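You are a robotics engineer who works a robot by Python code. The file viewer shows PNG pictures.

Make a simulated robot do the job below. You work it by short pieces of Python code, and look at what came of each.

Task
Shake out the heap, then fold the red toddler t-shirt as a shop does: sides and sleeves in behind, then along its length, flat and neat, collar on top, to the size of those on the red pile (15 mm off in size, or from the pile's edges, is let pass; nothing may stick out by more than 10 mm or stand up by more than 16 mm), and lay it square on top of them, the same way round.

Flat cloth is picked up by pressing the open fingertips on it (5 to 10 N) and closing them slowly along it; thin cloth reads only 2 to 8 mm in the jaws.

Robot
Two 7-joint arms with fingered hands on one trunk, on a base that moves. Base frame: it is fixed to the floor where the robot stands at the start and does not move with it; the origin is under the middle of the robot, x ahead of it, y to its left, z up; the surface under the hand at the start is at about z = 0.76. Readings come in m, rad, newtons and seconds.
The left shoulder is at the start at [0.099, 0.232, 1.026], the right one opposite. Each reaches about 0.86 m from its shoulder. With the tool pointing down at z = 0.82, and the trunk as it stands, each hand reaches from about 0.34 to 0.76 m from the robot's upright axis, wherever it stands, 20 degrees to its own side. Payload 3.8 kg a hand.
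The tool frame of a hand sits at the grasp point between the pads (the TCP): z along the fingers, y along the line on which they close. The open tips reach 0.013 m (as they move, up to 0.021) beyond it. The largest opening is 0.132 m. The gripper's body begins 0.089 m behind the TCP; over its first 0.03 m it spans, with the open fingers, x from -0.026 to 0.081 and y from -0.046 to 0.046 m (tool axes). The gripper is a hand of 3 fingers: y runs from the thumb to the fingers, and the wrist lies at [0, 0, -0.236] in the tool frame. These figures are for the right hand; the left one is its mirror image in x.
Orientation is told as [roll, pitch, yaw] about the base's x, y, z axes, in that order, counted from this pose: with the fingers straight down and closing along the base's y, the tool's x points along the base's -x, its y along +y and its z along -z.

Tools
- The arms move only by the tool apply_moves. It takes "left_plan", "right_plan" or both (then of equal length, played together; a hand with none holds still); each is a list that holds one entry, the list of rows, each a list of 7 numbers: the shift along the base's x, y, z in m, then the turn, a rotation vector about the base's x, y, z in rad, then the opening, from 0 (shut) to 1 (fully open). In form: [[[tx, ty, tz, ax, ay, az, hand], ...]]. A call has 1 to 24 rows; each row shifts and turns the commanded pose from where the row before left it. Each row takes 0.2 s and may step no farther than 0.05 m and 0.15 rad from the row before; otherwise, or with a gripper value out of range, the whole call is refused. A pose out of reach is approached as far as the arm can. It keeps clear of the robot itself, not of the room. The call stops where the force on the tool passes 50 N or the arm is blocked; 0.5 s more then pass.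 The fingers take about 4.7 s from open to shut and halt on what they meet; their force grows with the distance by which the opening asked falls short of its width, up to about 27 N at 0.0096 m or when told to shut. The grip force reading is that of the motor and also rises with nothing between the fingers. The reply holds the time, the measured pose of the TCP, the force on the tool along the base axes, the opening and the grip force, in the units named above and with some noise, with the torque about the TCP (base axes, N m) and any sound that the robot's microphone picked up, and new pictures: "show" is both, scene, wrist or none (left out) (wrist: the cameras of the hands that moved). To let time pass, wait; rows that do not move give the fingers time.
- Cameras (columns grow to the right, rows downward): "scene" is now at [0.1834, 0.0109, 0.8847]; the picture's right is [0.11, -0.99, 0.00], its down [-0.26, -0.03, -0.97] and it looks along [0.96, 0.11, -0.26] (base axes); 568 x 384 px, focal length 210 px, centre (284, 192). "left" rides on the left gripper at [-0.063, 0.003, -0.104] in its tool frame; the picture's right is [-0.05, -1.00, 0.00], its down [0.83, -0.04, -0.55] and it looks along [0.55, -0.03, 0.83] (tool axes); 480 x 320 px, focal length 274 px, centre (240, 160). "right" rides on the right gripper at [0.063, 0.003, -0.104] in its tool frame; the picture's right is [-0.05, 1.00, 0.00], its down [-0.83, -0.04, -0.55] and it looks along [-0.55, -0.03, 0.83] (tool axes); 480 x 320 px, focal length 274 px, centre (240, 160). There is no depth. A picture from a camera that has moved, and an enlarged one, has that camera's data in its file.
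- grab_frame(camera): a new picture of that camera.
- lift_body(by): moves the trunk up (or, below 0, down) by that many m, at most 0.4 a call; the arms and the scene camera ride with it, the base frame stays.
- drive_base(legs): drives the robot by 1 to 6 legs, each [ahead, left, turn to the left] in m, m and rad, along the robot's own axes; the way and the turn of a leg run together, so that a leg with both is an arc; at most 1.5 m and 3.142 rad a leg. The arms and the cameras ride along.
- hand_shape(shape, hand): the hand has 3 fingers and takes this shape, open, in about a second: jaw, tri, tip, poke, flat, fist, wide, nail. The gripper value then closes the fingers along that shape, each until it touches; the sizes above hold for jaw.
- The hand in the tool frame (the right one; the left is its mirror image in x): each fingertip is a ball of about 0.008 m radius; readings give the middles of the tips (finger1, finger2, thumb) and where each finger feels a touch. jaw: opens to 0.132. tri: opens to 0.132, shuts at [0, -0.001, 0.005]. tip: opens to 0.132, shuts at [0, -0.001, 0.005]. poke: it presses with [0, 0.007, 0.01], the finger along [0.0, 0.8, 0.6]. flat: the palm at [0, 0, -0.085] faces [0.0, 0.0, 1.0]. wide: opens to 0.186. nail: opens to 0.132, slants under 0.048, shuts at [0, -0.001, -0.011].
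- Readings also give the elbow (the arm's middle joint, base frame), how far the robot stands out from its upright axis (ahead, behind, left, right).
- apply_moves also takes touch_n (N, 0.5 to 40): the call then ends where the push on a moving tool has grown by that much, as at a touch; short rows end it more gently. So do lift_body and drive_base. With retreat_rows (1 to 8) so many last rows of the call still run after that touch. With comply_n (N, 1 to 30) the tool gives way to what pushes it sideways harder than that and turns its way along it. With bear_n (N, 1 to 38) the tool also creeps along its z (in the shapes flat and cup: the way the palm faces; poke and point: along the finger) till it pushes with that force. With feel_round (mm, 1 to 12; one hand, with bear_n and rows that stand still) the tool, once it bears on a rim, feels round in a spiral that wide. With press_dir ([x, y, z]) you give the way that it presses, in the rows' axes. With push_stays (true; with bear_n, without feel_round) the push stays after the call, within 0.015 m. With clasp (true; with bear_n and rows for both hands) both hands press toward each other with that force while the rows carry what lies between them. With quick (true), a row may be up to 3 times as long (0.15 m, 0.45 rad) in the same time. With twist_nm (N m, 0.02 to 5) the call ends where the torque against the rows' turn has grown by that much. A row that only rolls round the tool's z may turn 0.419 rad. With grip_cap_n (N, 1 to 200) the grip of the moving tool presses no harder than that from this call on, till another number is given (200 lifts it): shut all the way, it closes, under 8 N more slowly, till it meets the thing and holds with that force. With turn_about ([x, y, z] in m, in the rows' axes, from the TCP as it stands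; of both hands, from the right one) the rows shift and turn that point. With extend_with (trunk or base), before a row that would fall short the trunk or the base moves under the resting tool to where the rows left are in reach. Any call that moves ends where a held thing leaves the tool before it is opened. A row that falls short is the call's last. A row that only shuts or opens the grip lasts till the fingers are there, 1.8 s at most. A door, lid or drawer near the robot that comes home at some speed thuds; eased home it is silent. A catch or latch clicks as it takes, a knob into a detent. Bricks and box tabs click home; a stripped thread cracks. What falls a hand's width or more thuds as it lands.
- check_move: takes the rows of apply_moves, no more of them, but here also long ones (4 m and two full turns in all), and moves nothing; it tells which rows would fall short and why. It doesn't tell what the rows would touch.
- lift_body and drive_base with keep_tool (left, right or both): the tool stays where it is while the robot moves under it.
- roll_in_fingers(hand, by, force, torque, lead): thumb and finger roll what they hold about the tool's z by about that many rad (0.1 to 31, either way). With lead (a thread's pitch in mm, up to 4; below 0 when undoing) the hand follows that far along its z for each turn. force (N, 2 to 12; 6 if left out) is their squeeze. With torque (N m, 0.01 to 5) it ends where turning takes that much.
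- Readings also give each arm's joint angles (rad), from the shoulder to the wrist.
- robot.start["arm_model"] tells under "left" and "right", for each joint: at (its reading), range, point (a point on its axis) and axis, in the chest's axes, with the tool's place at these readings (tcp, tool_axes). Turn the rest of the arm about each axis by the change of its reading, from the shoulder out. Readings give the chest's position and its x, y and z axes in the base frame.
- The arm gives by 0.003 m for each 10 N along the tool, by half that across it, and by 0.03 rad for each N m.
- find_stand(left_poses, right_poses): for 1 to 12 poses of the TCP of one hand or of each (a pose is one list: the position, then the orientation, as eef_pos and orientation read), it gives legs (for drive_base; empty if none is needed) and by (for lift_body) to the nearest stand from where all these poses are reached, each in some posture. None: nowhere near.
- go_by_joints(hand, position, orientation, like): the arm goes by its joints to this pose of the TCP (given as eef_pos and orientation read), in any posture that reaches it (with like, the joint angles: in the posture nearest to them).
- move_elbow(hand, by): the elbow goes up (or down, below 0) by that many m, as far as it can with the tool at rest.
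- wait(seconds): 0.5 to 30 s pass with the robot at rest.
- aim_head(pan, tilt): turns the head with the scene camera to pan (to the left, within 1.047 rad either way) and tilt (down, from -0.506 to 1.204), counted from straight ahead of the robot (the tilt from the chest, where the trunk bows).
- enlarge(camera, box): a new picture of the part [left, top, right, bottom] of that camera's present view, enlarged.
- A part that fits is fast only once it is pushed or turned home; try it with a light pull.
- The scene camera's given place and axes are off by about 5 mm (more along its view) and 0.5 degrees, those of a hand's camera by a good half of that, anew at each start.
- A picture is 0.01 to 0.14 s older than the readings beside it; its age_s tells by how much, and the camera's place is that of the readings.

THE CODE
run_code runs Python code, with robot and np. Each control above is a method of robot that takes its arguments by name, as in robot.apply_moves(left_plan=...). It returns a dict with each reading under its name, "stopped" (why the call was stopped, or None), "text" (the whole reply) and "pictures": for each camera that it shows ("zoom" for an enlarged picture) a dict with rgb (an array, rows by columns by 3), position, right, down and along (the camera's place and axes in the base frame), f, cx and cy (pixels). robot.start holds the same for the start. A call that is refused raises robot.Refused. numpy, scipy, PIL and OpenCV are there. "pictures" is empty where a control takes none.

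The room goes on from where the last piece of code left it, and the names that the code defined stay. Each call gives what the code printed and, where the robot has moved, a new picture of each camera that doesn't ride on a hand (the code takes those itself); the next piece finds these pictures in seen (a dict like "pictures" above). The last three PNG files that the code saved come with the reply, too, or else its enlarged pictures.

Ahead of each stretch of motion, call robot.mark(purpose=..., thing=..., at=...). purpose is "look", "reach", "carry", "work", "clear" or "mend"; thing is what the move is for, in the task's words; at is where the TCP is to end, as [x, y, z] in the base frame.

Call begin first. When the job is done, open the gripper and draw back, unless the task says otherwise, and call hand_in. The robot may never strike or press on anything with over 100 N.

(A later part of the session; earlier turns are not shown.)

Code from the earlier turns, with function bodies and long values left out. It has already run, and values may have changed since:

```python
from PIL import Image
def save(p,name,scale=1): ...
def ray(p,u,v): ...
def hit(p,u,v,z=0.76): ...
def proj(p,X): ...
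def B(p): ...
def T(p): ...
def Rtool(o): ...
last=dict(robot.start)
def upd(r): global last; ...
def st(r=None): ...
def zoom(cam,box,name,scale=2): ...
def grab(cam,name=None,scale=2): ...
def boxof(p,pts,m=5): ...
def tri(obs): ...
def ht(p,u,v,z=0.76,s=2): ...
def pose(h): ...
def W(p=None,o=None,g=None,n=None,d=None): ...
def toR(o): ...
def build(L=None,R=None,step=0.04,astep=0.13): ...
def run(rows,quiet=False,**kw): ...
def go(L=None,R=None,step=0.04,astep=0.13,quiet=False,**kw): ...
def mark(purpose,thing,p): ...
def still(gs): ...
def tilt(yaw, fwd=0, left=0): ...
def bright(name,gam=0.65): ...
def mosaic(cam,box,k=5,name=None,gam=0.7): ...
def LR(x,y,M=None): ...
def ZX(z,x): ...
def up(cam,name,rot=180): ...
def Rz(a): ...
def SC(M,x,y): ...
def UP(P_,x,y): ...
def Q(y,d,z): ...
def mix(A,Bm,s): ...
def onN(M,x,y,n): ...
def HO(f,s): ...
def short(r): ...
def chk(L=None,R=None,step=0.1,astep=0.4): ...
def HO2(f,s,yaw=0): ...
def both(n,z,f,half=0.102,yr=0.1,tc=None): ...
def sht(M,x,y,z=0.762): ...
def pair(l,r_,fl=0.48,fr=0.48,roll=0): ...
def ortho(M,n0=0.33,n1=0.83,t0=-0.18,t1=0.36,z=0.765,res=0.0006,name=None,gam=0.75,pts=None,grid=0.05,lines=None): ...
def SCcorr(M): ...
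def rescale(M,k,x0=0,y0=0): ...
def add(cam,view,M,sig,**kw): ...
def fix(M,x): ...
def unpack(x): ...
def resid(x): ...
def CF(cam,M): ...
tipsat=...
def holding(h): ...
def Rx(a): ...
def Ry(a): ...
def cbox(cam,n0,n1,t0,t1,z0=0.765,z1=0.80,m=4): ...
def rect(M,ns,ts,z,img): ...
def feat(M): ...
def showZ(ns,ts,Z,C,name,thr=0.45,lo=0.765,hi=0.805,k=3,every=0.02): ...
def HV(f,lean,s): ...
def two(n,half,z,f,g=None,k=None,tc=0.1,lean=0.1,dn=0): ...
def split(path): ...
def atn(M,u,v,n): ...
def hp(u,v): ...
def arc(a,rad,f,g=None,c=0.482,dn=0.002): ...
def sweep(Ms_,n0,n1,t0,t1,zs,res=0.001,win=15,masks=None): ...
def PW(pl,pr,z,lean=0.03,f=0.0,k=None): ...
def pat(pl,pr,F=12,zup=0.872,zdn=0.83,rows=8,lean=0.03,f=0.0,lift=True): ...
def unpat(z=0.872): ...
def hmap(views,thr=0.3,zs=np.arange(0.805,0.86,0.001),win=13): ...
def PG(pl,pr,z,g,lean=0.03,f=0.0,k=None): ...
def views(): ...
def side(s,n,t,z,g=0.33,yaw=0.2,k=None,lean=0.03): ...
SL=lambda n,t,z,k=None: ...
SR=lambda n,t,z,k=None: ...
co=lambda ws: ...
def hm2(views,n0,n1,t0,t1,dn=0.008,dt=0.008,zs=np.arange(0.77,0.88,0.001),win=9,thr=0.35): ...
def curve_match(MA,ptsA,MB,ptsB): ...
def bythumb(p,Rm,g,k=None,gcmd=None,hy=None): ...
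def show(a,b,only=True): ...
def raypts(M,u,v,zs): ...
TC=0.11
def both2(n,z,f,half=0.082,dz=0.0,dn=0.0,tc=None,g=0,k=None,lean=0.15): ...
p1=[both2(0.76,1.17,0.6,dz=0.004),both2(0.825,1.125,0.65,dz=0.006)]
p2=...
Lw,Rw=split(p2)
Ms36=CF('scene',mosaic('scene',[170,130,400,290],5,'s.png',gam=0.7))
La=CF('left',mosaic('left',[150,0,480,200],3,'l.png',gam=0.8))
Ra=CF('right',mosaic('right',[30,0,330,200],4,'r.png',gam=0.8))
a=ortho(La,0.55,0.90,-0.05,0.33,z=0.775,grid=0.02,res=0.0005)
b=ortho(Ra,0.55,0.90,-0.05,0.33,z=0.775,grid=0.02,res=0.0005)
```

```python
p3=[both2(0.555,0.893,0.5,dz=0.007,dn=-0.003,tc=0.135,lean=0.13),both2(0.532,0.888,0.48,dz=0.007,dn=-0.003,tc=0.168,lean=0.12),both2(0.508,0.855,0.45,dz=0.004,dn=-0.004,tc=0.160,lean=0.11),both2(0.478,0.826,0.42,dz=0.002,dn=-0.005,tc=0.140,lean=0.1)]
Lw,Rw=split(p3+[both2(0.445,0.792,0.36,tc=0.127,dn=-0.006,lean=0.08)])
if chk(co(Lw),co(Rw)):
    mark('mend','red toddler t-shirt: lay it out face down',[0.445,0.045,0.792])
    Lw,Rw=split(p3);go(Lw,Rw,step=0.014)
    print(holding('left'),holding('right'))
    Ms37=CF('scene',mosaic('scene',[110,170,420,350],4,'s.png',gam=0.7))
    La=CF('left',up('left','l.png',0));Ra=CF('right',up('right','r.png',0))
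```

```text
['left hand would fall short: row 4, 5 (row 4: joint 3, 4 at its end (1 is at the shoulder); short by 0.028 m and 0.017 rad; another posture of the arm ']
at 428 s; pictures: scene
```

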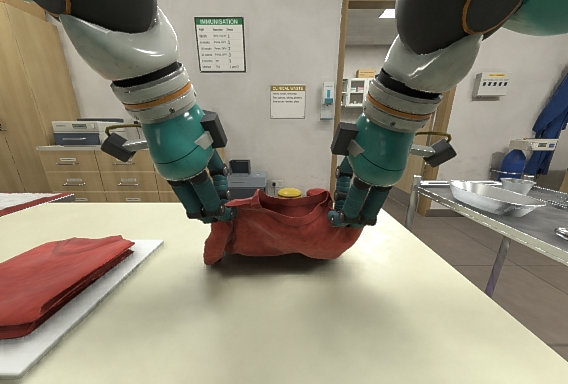

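```python
p3=[both2(0.555,0.893,0.42,dz=0.007,dn=-0.003,tc=0.135,lean=0.13),both2(0.532,0.888,0.33,dz=0.007,dn=-0.003,tc=0.168,lean=0.12),both2(0.508,0.855,0.30,dz=0.004,dn=-0.004,tc=0.160,lean=0.11),both2(0.478,0.826,0.28,dz=0.002,dn=-0.005,tc=0.140,lean=0.1)]
Lw,Rw=split(p3+[both2(0.447,0.792,0.26,tc=0.127,dn=-0.006,lean=0.08),both2(0.432,0.795,0.15,tc=0.127,dn=-0.006,lean=0.08)])
if chk(co(Lw),co(Rw),step=0.03):
    mark('mend','red toddler t-shirt: lay it out face down',[0.445,0.045,0.792])
    Lw,Rw=split(p3);go(Lw,Rw,step=0.014)
    print(holding('left'),holding('right'))
    Ms37=CF('scene',mosaic('scene',[110,170,420,350],4,'s.png',gam=0.7))
    La=CF('left',up('left','l.png',0));Ra=CF('right',up('right','r.png',0))
```

```text
['every row is in reach']
  >> left joints allow a turn about the tool's z of: [5.585, -1.222] | right joints allow a turn about the tool's z of: [4.712, -2.793]
left T [0.4727 0.2233 0.8273] rpyT [-0.281  0.092  1.537] F [-0.2 -0.   0.3] w 0.0 gf 27.3 q [ 2.09  1.09 -1.92  2.47 -2.1   1.06  1.96]
right T [0.483  0.058  0.8236] rpyT [-0.29  -0.1    1.602] F [ 0.5  0.4 -0.1] w 0.0073 gf 26.8 q [ 1.74  0.86 -1.46  2.33  1.06 -1.41 -1.25]
stopped None t 431.4
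(-0.0044, 0.0092) (-0.0063, 0.0123)
at 431 s; pictures: scene, s.png, l.png, r.png
```

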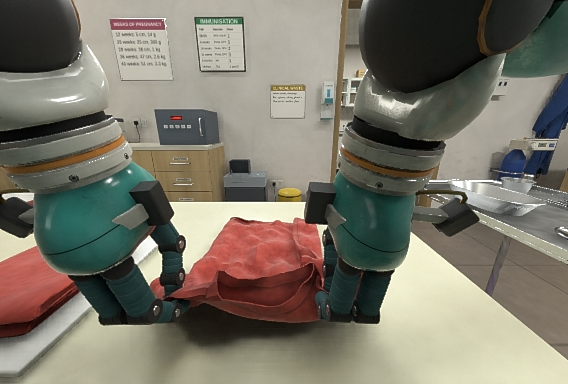

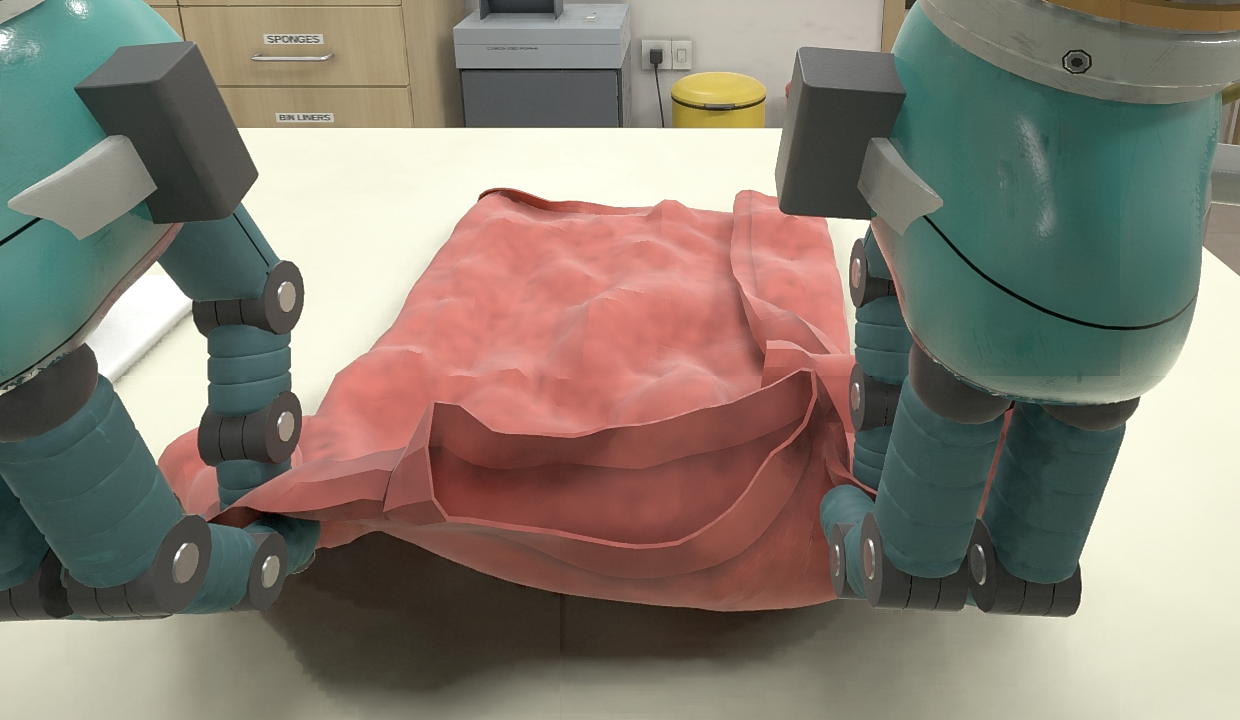

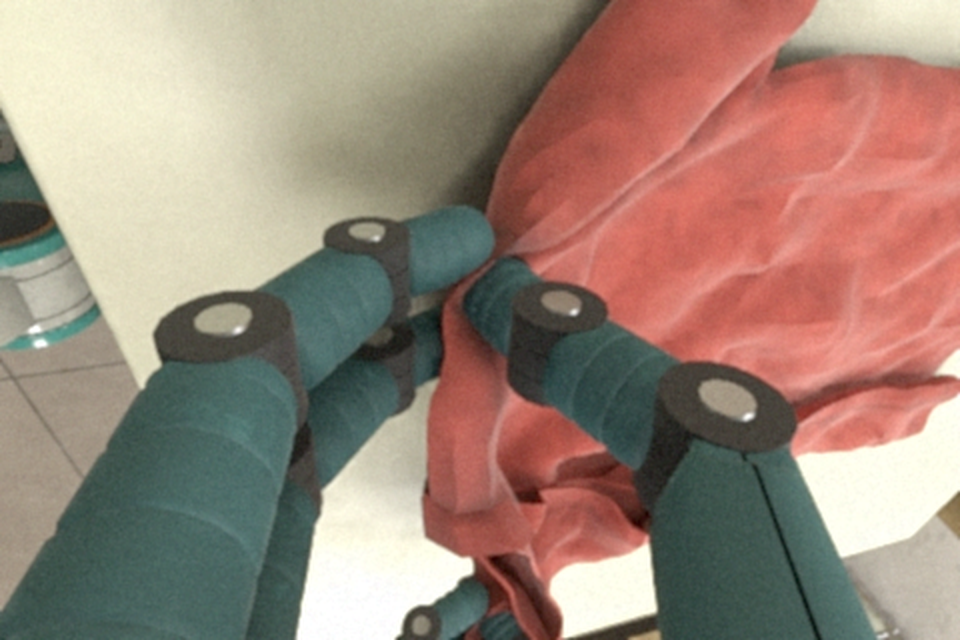

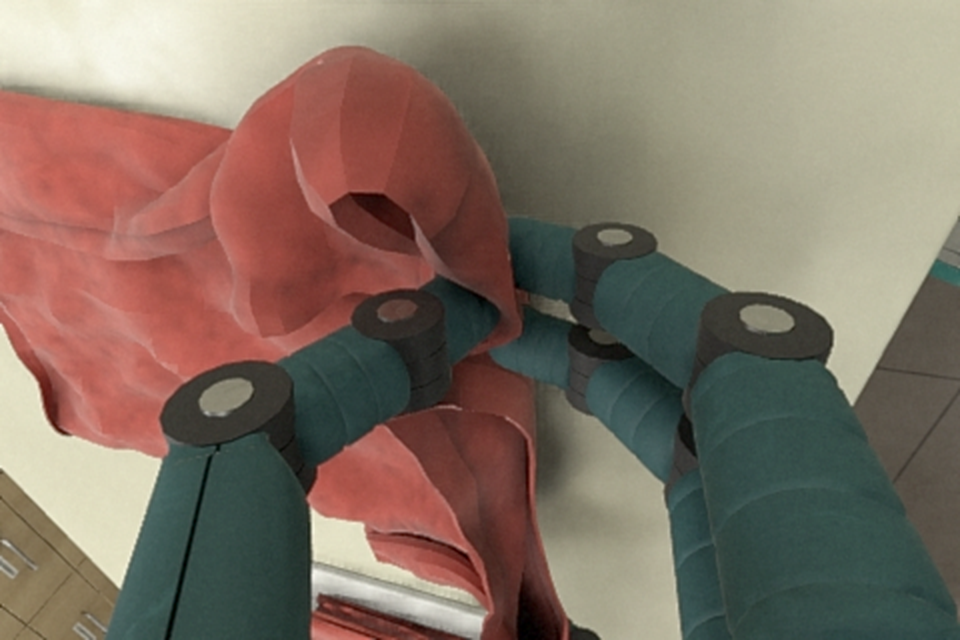

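```python
for nm,u,v in [('Lhem',480,198),('Lside',400,315),('Rfold',828,225),('Rfold2',848,330),('Rflap',735,215)]: print(nm,T(hit(Ms37,u,v,0.772)).round(4))
p4=[both2(0.452,0.798,0.27,tc=0.134,dn=-0.002,lean=0.09),both2(0.436,0.787,0.27,tc=0.131,dn=0.0,lean=0.08,half=0.083)]
Lw,Rw=split(p4)
if chk(co(Lw),co(Rw),step=0.03):
    go(Lw,Rw,step=0.01)
    print(holding('left'),holding('right'))
    Ms38=CF('scene',mosaic('scene',[110,190,420,384],4,'s.png',gam=0.7))
    La=CF('left',up('left','l.png',0));Ra=CF('right',up('right','r.png',0))
```

```text
Lhem [0.7975 0.2511 0.772 ]
Lside [0.6591 0.2553 0.772 ]
Rfold [0.7582 0.0308 0.772 ]
Rfold2 [0.6464 0.0374 0.772 ]
Rflap [0.772  0.0863 0.772 ]
['every row is in reach']
  >> left joints allow a turn about the tool's z of: [5.934, -1.571] | right joints allow a turn about the tool's z of: [4.538, -3.142]
left T [0.4362 0.2136 0.7874] rpyT [-0.263  0.077  1.548] F [-0.   0.1  0.6] w 0.0 gf 26.9 q [ 1.97  0.95 -1.94  2.5  -2.26  1.16  2.15]
right T [0.4363 0.0481 0.7871] rpyT [-0.264 -0.077  1.591] F [ 0.8  0.5 -0.4] w 0.0073 gf 27.0 q [ 1.65  0.8  -1.54  2.41  0.93 -1.47 -1.12]
stopped None t 433.4
(-0.0044, 0.0092) (-0.0063, 0.0123)
at 435 s; pictures: scene, s.png, l.png, r.png
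```

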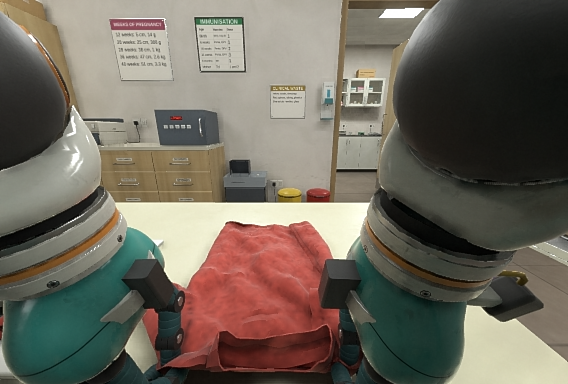

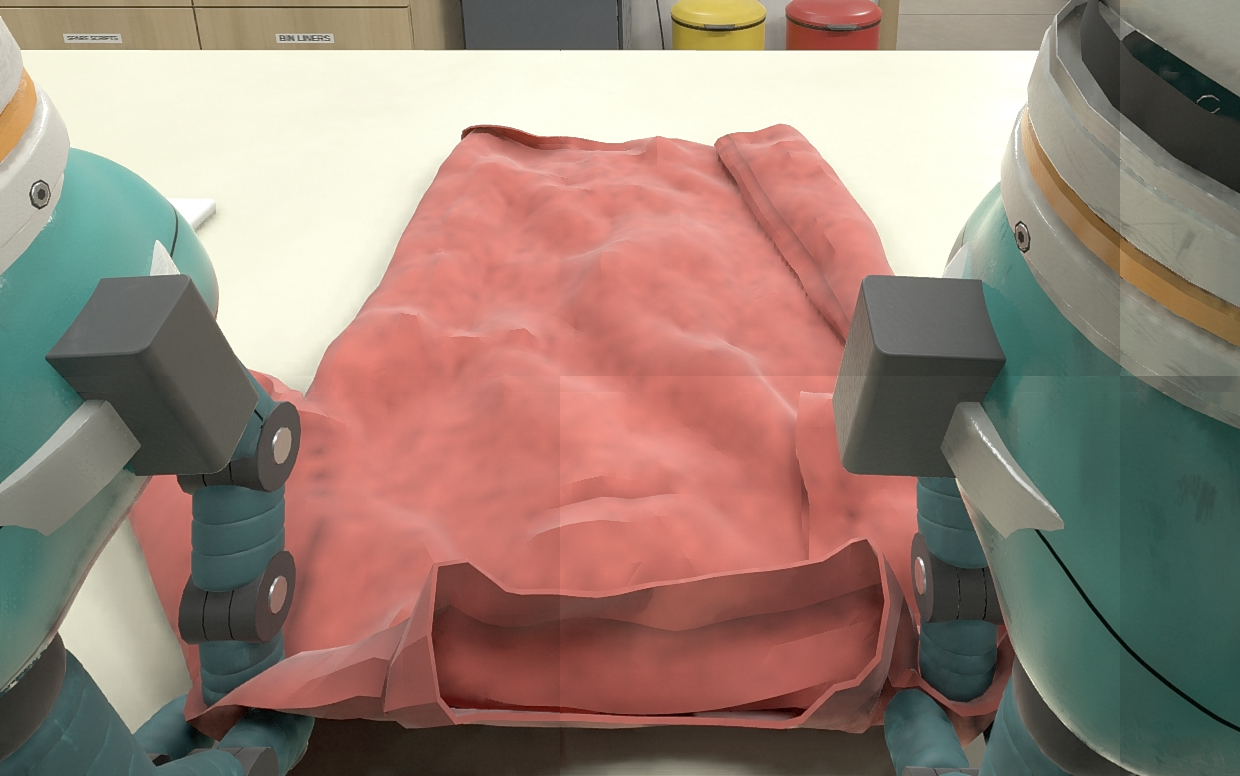

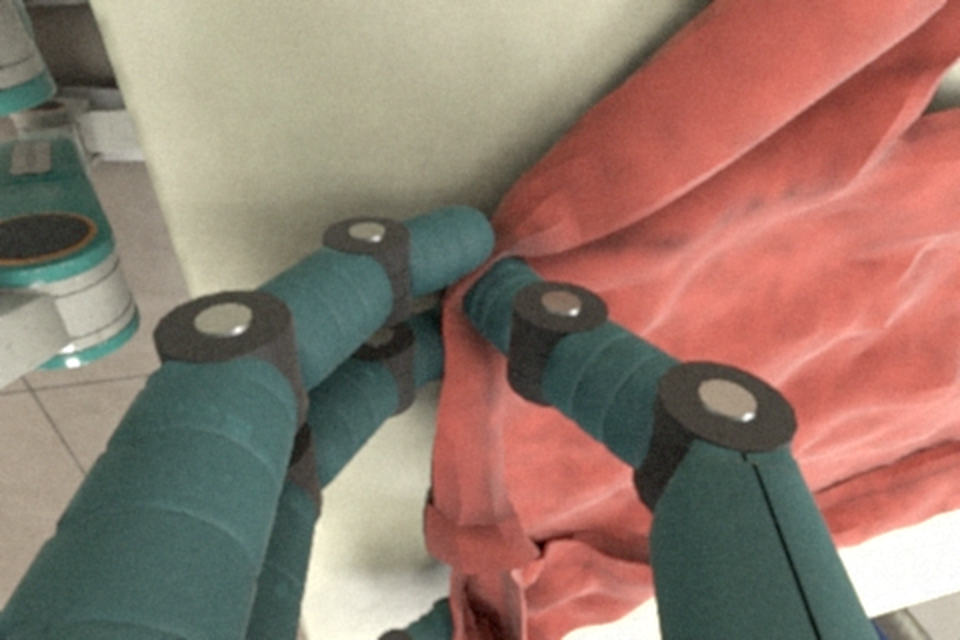

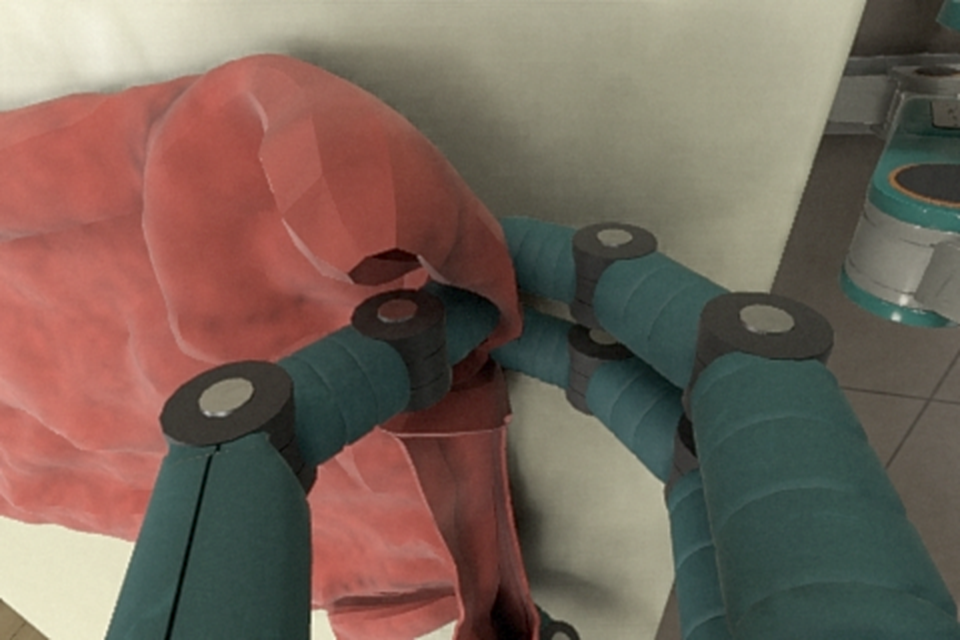

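```python
rel=[both2(0.418,0.790,0.2,tc=0.131,lean=0.08,half=0.083,g=0.25,k=5),both2(0.402,0.792,0.12,tc=0.131,lean=0.08,half=0.083,g=0.25,k=3),both2(0.402,0.83,0.05,tc=0.131,lean=0.06,half=0.087,g=0.3,k=2)]
Lw,Rw=split(rel)
Lw+=[W([0.47,0.25,0.90],HV(0.05,0.0,-1),0.5),W([0.58,0.29,1.0],ZX([0.12,0,-1],[0,-1,0]),0.5)]
Rw+=[W([0.47,0.0,0.90],HV(0.05,0.0,1),0.5),W([0.58,-0.05,1.0],ZX([0.12,0,-1],[0,-1,0]),0.5)]
if chk(co(Lw),co(Rw),step=0.04):
    mark('clear','red toddler t-shirt: let the shoulders go',[0.58,-0.05,1.0])
    go(Lw,Rw,step=0.03)
    Ms39=CF('scene',mosaic('scene',[110,200,420,384],4,'s.png',gam=0.7))
    Lh39=CF('left',mosaic('left',[0,0,480,320],3,'l.png',gam=0.85));Rh39=CF('right',mosaic('right',[0,0,480,320],3,'r.png',gam=0.85))
```

```text
['every row is in reach']
  >> left joints allow a turn about the tool's z of: [4.014, -2.094] | right joints allow a turn about the tool's z of: [4.887, -1.047]
left T [0.5808 0.2904 0.9999] rpyT [-0.12   0.005  1.572] F [0.1 0.3 0.5] w 0.0657 gf 0.1 q [ 2.6   1.23 -2.07  1.95 -1.15  1.18  1.02]
right T [ 0.5798 -0.05    0.9999] rpyT [-0.122  0.002  1.574] F [ 0.6  0.4 -0.3] w 0.0659 gf 0.0 q [ 1.97  1.17 -1.2   1.94  1.72 -1.63 -1.92]
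stopped None t 439.2
at 439 s; pictures: scene, s.png, l.png, r.png
```

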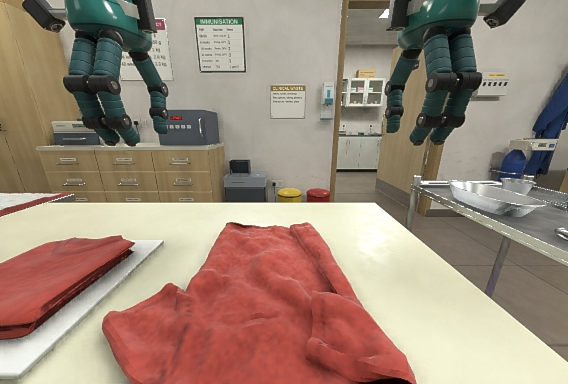

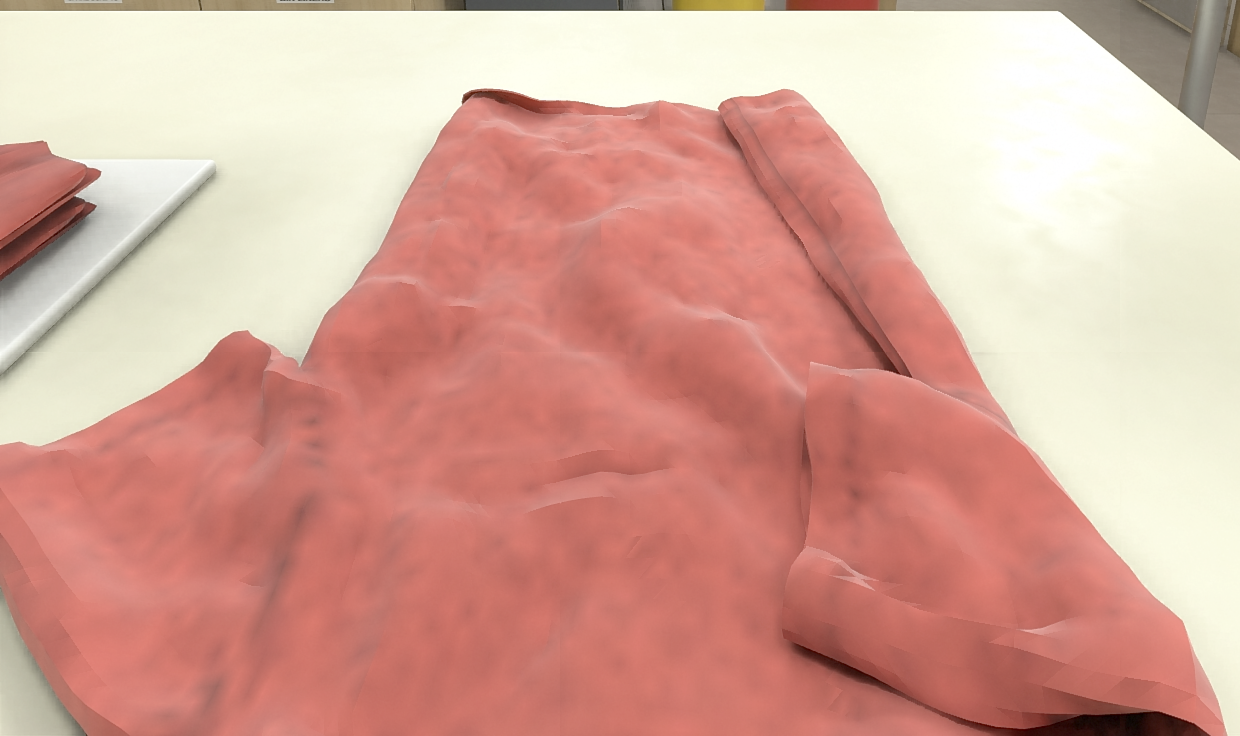

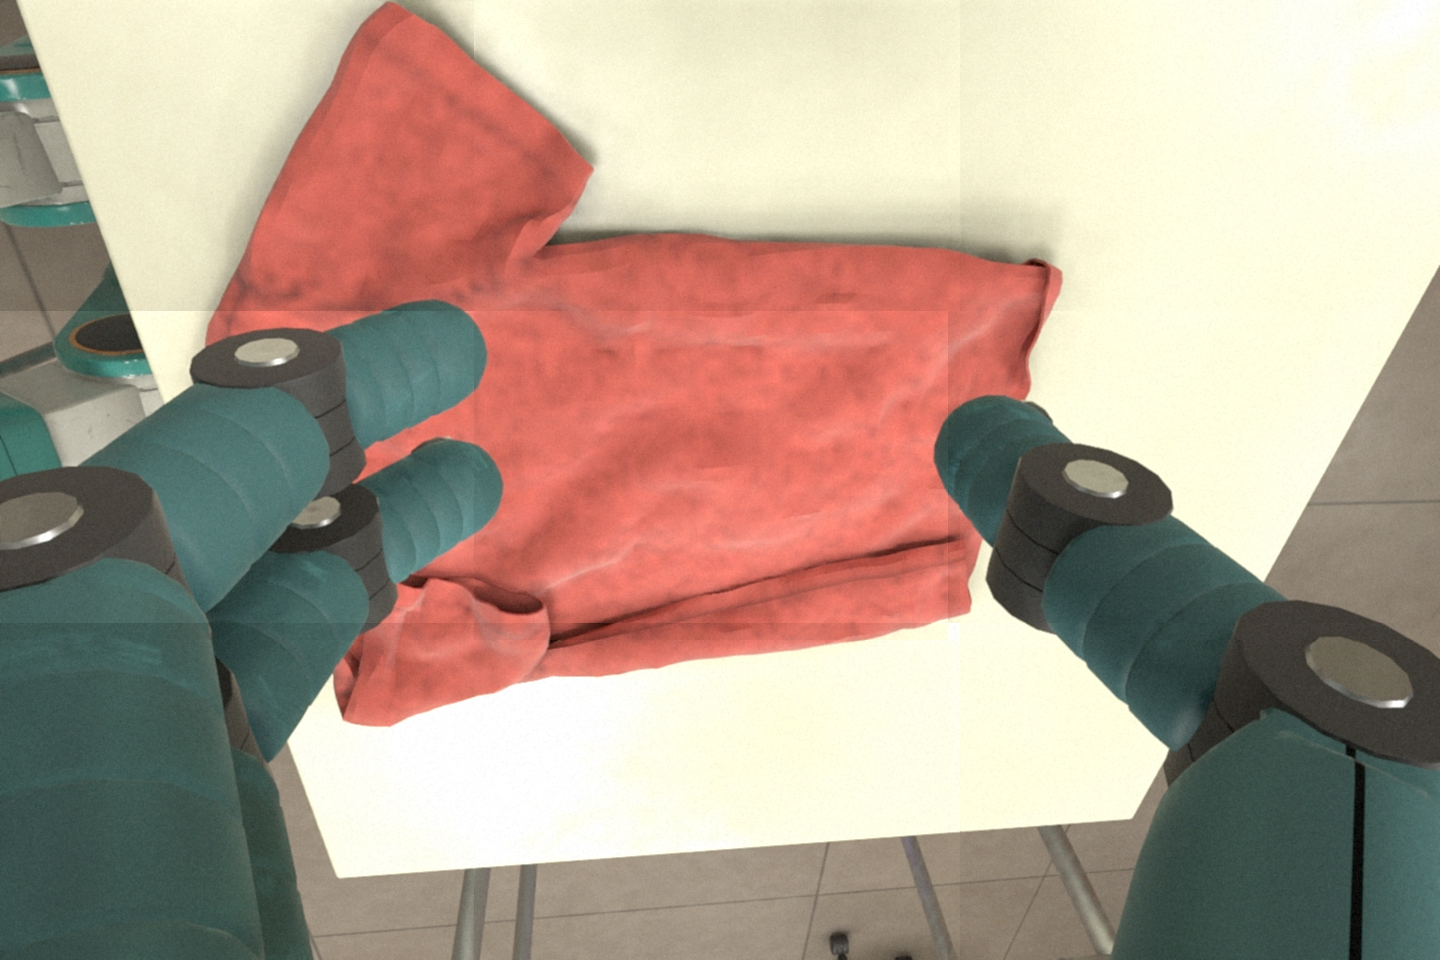

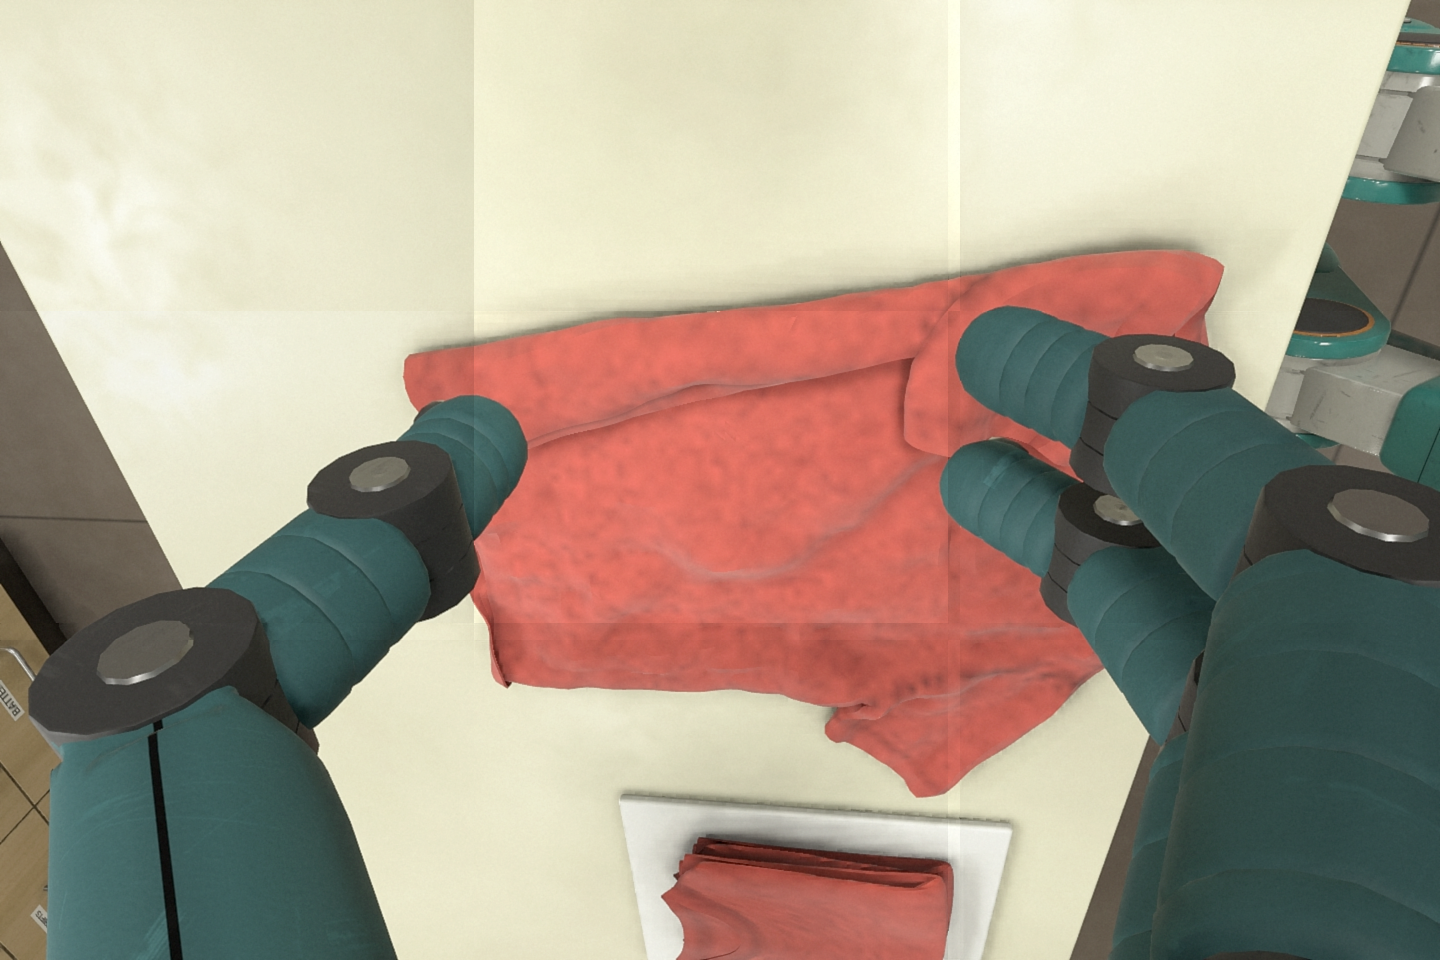

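```python
mark('look','red toddler t-shirt: its collar and outline',[0.58,-0.05,1.0])
r=upd(robot.aim_head(pan=0.0,tilt=0.62))
Ms40=CF('scene',mosaic('scene',[90,130,450,384],4,'s.png',gam=0.75))
a=ortho(Lh39,0.36,0.80,0.12,0.36,z=0.772,grid=0.02,res=0.0006);b=ortho(Rh39,0.36,0.80,-0.04,0.12,z=0.772,grid=0.02,res=0.0006)
c_=ortho(Ms40,0.36,0.80,-0.04,0.36,z=0.772,grid=0.02,res=0.0006)
Image.fromarray(np.hstack([a,b,c_])).save('o1.png')
```

```text
at 440 s; pictures: scene, s.png, o1.png
```

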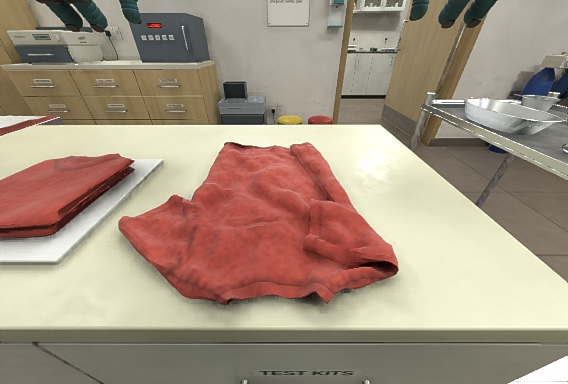

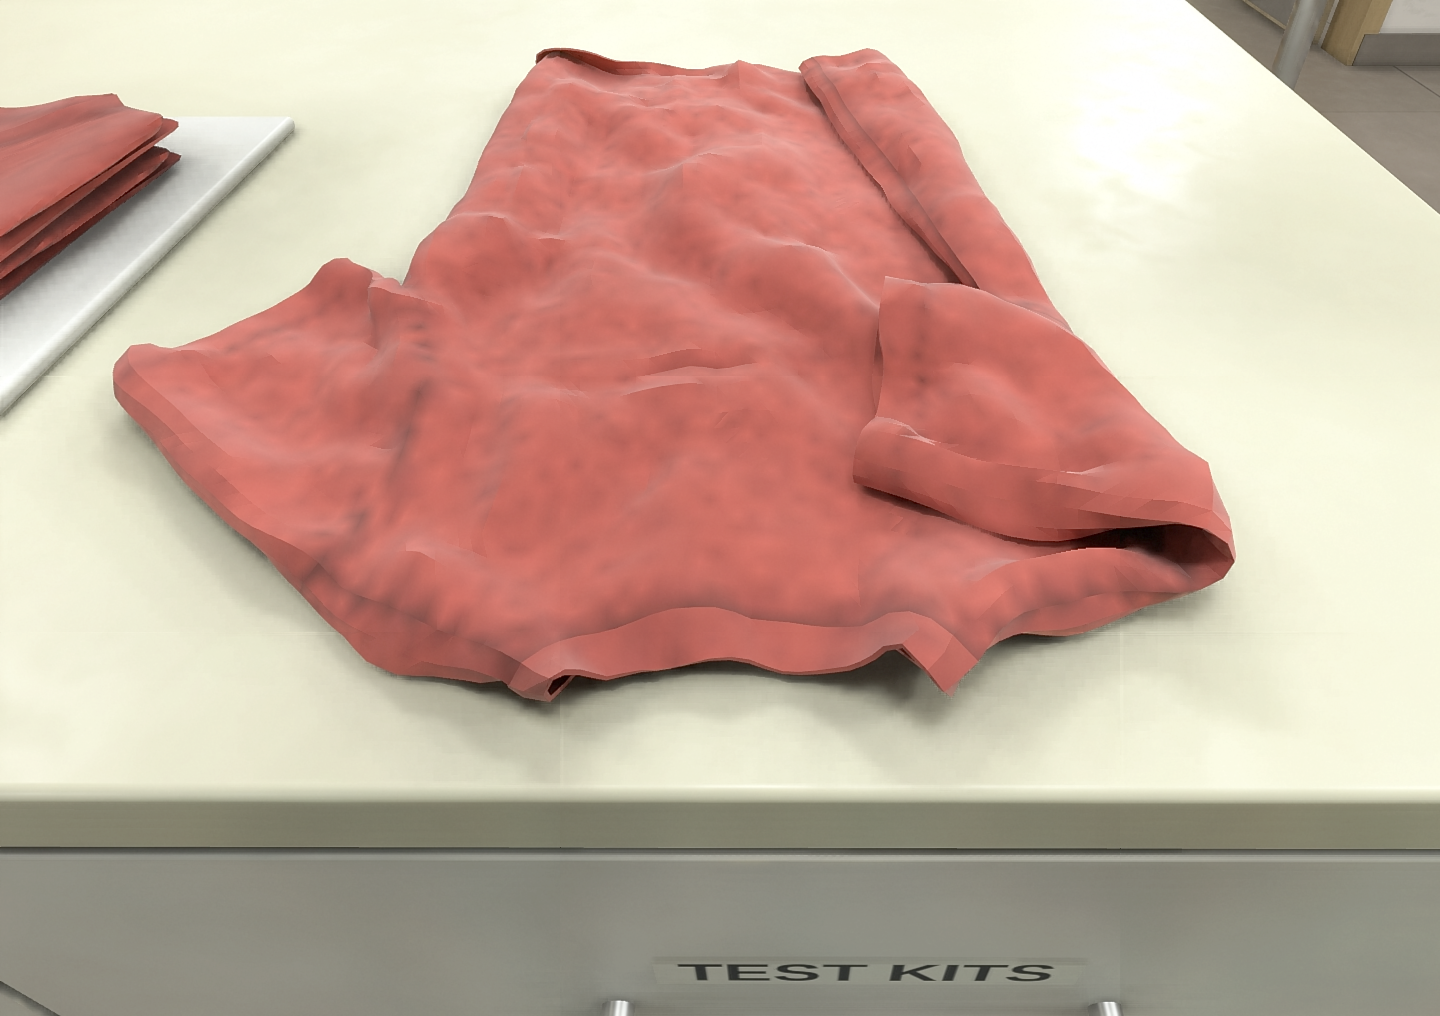

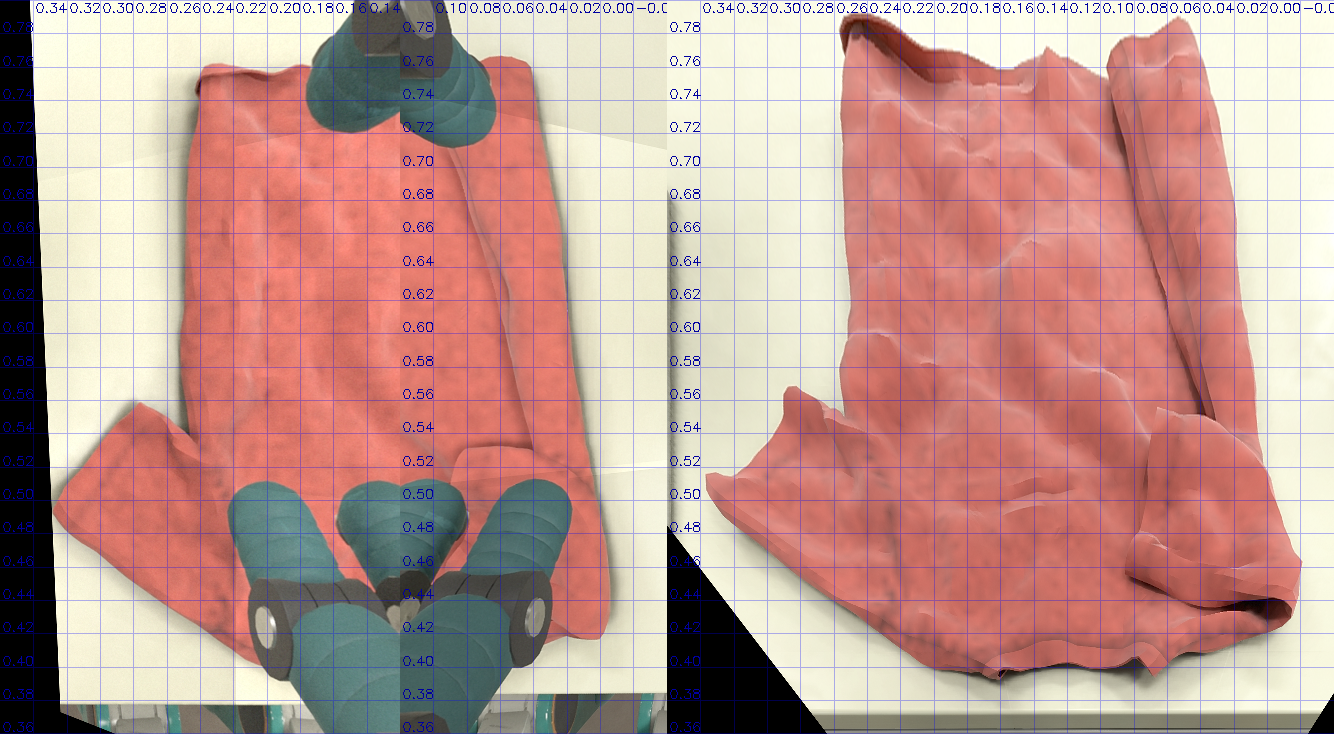

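```python
Lz=CF('left',mosaic('left',[105,170,205,250],6,'l.png',gam=0.8))
print('cuff far corner',tri([(Ms40,886,278),(Lh39,545,603),(Rh39,905,440)]))
print('L sleeve tip',tri([(Ms40,118,372),(Lh39,390,3),(Rh39,920,797)]))
print('L cuff bottom',tri([(Ms40,335,260),(Lh39,593,170),(Rh39,828,728)]))
print('L hem',tri([(Ms40,540,52),(Lh39,1050,262),(Rh39,508,686)]))
print('R hem flap',tri([(Ms40,802,66),(Lh39,965,540)]))
print('R shoulder',tri([(Ms40,1233,555),(Lh39,345,718),(Rh39,1222,265)]))
```

```text
cuff far corner (array([0.5306, 0.071 , 0.7893]), array([0.0015, 0.0027, 0.0021]))
L sleeve tip (array([0.4986, 0.3292, 0.7781]), array([0.0022, 0.004 , 0.0048]))
L cuff bottom (array([0.5592, 0.2785, 0.7772]), array([0.003 , 0.0014, 0.0024]))
L hem (array([0.7464, 0.2454, 0.7871]), array([0.0017, 0.0018, 0.0005]))
R hem flap (array([0.7455, 0.095 , 0.7793]), array([0., 0.]))
R shoulder (array([ 0.4211, -0.0048,  0.7868]), array([0.0006, 0.0029, 0.003 ]))
at 440 s; pictures: l.png
```

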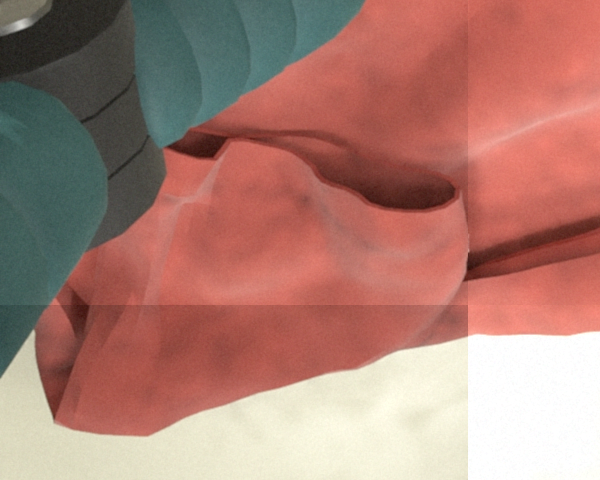

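```python
YP=Rtool([0,0,3.138])
Rw=[W([0.52,0.02,0.91],Rtool([-0.1,0,0.7]),0.24),W([0.495,0.072,0.825],Rtool([-0.25,0,0]),0.24)]
Lw=[W([0.535,0.305,0.91],Rtool([0,0,2.4]),0.21),W([0.505,0.307,0.82],YP,0.21)]
if chk(co(Lw+[W([0.505,0.307,0.775]),W()]),co(Rw+[W([0.495,0.072,0.785]),W([0.495,0.15,0.795])]),step=0.05):
    mark('reach','red toddler t-shirt: both sleeve ends',[0.495,0.072,0.79])
    go(Lw,Rw,step=0.03)
    Rh41=CF('right',mosaic('right',[130,20,350,240],5,'r.png',gam=0.8));Lh41=CF('left',mosaic('left',[130,20,350,240],5,'l.png',gam=0.8))
    a=ortho(Lh41,0.45,0.58,0.23,0.36,0.773,0.0002,pts=tipsat('left',0),grid=0.02)
    b=ortho(Rh41,0.45,0.58,0.01,0.14,0.785,0.0002,pts=tipsat('right',0),grid=0.02)
    Image.fromarray(np.hstack([a,b[:a.shape[0]]])).save('o1.png')
    print([q.round(4) for q in tipsat('left',0)],[q.round(4) for q in tipsat('right',0)])
```

```text
['every row is in reach']
  >> left joints allow a turn about the tool's z of: [5.76, -0.175] | right joints allow a turn about the tool's z of: [2.967, -2.967]
left T [0.5047 0.3071 0.8203] rpyT [ 0.    -0.005  3.14 ] F [0.1 0.  0.5] w 0.0283 gf 0.1 q [ 2.27  1.18 -2.19  2.17 -1.51  0.89  2.86]
right T [0.4945 0.0716 0.8245] rpyT [-0.251 -0.004 -0.004] F [ 0.5  0.4 -0.3] w 0.0315 gf 0.1 q [ 1.88  0.59 -1.5   1.86  1.53 -1.61  0.11]
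stopped None t 443.5
[array([0.4928, 0.2861, 0.8158]), array([0.5155, 0.2869, 0.815 ]), array([0.5047, 0.3301, 0.8168])] [array([0.4823, 0.0939, 0.8138]), array([0.5067, 0.093 , 0.8132]), array([0.4949, 0.0472, 0.8271])]
at 444 s; pictures: scene, r.png, l.png, o1.png
```

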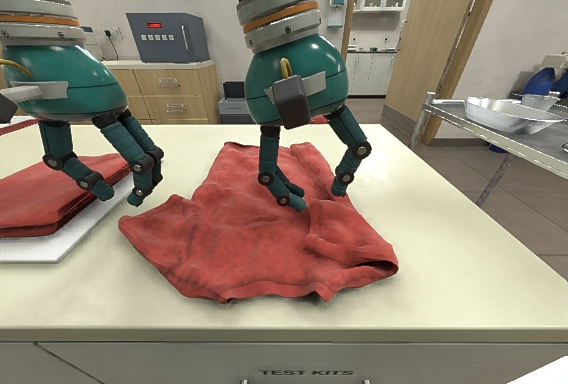

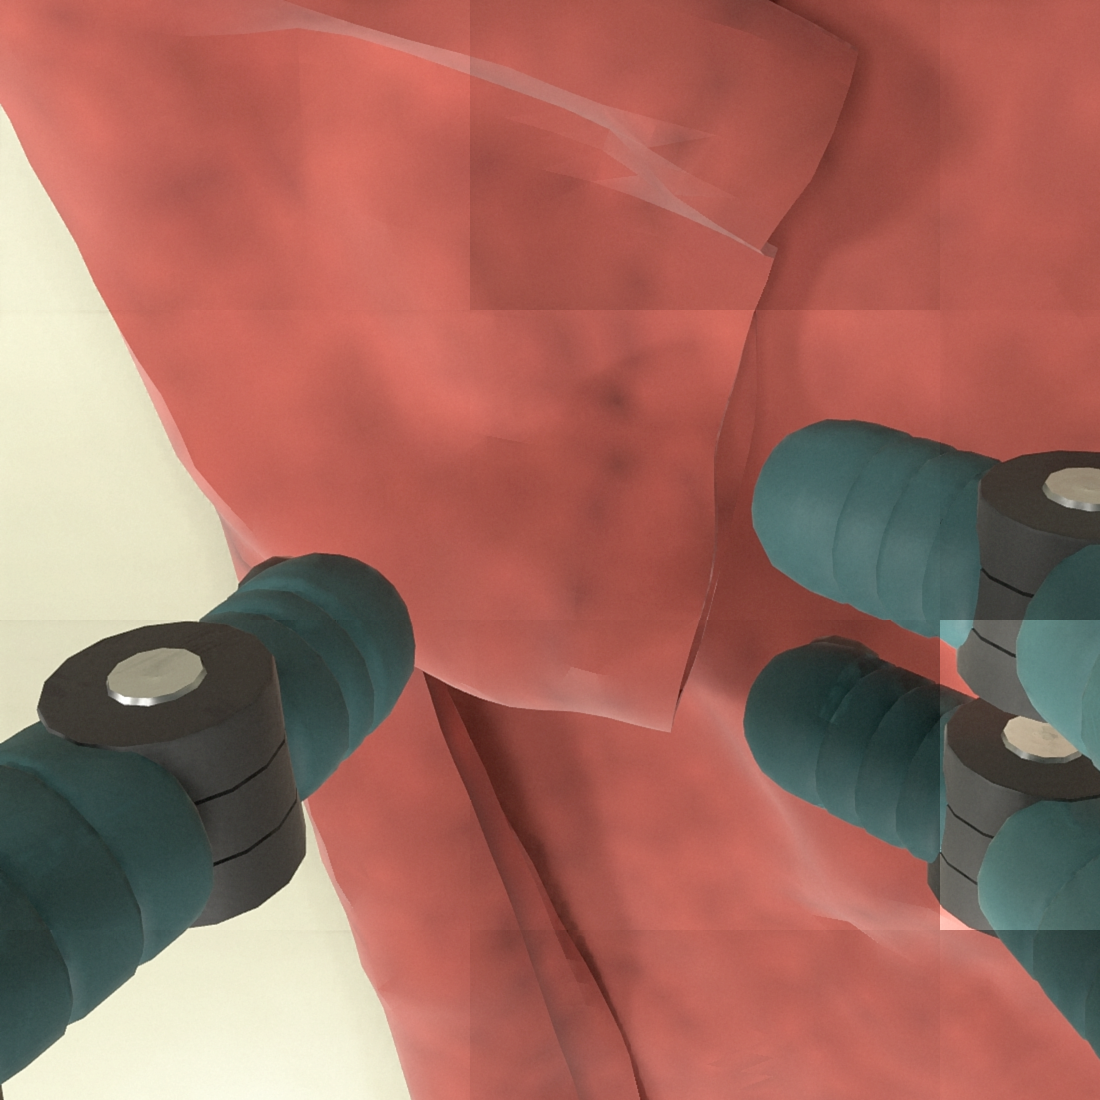

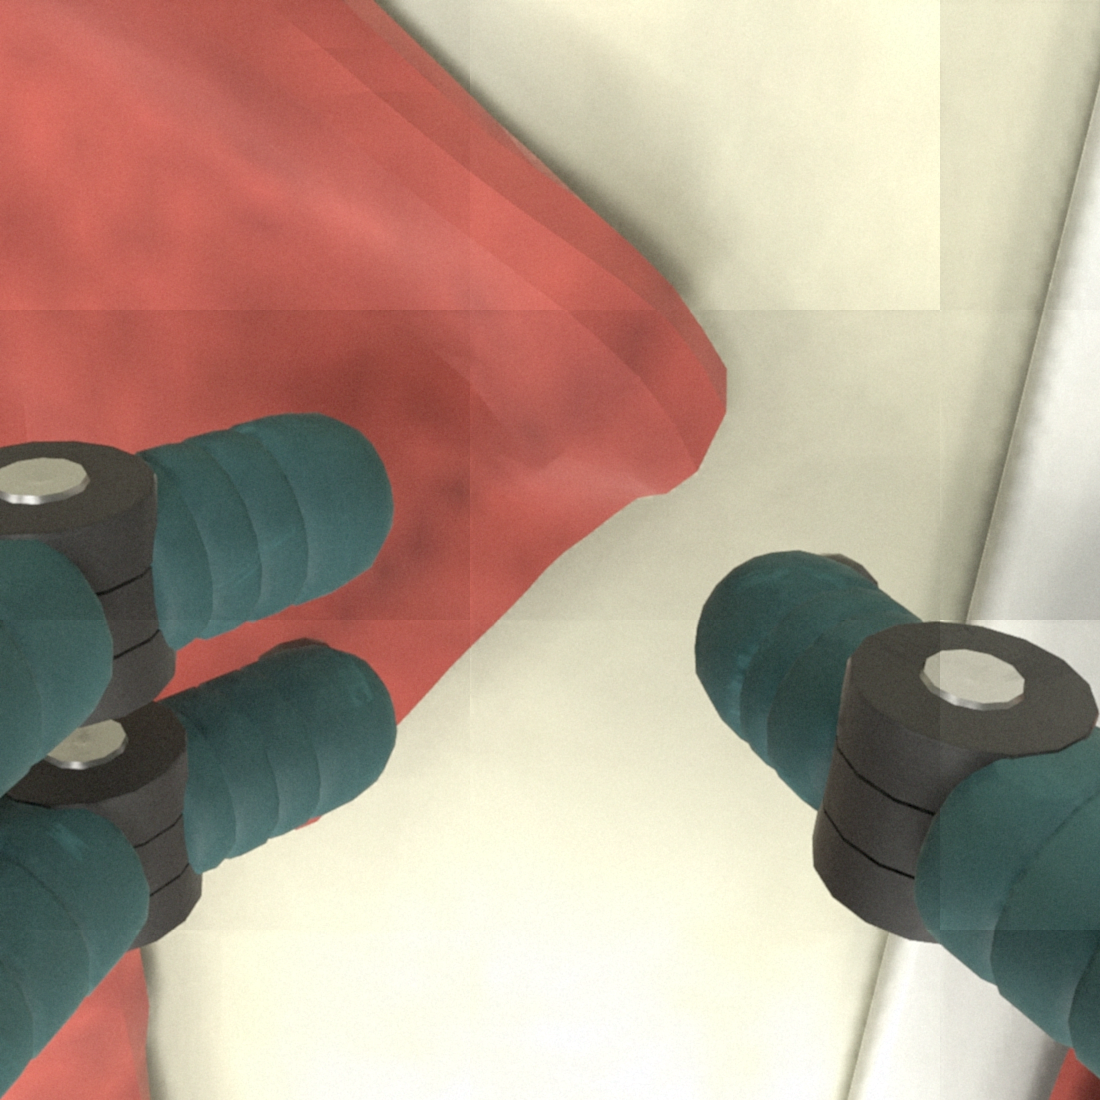

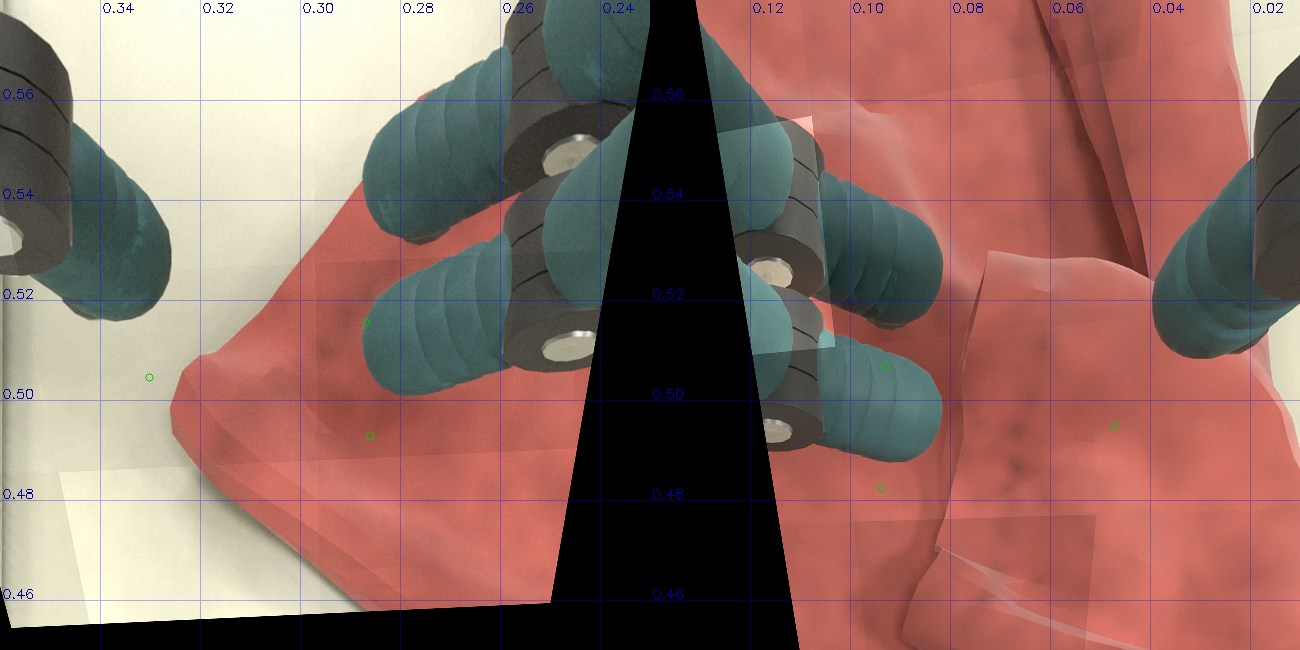

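```python
print(tri([(Rh41,672,730),(Ms40,886,278)]),tri([(Rh41,857,52),(Ms40,855,480)]),tri([(Rh41,770,250),(Ms40,875,420)]))
Lw=[W([0.508,0.303,0.79],None,0.21,n=3),W([0.508,0.303,0.780],n=2)]
Rw=[W([0.495,0.069,0.80],None,0.24,n=3),W([0.495,0.068,0.790],n=2)]
go(Lw,Rw,quiet=True)
print([q.round(4) for q in tipsat('right',0)])
Rh42=CF('right',mosaic('right',[130,20,350,240],4,'r0.png',gam=0.8))
Mz=CF('scene',mosaic('scene',[260,180,380,280],6,'s.png',gam=0.75))
```

```text
(array([0.5206, 0.0731, 0.7977]), array([0.0018, 0.0018])) (array([0.4537, 0.0874, 0.7756]), array([0.0019, 0.0019])) (array([0.4711, 0.0804, 0.7818]), array([0.0018, 0.0018]))
  >> left joints allow a turn about the tool's z of: [5.934, 0.0] | right joints allow a turn about the tool's z of: [2.967, -2.967]
[array([0.4833, 0.0901, 0.7793]), array([0.5077, 0.0893, 0.7787]), array([0.4961, 0.0434, 0.7926])]
at 445 s; pictures: scene, r0.png, s.png
```

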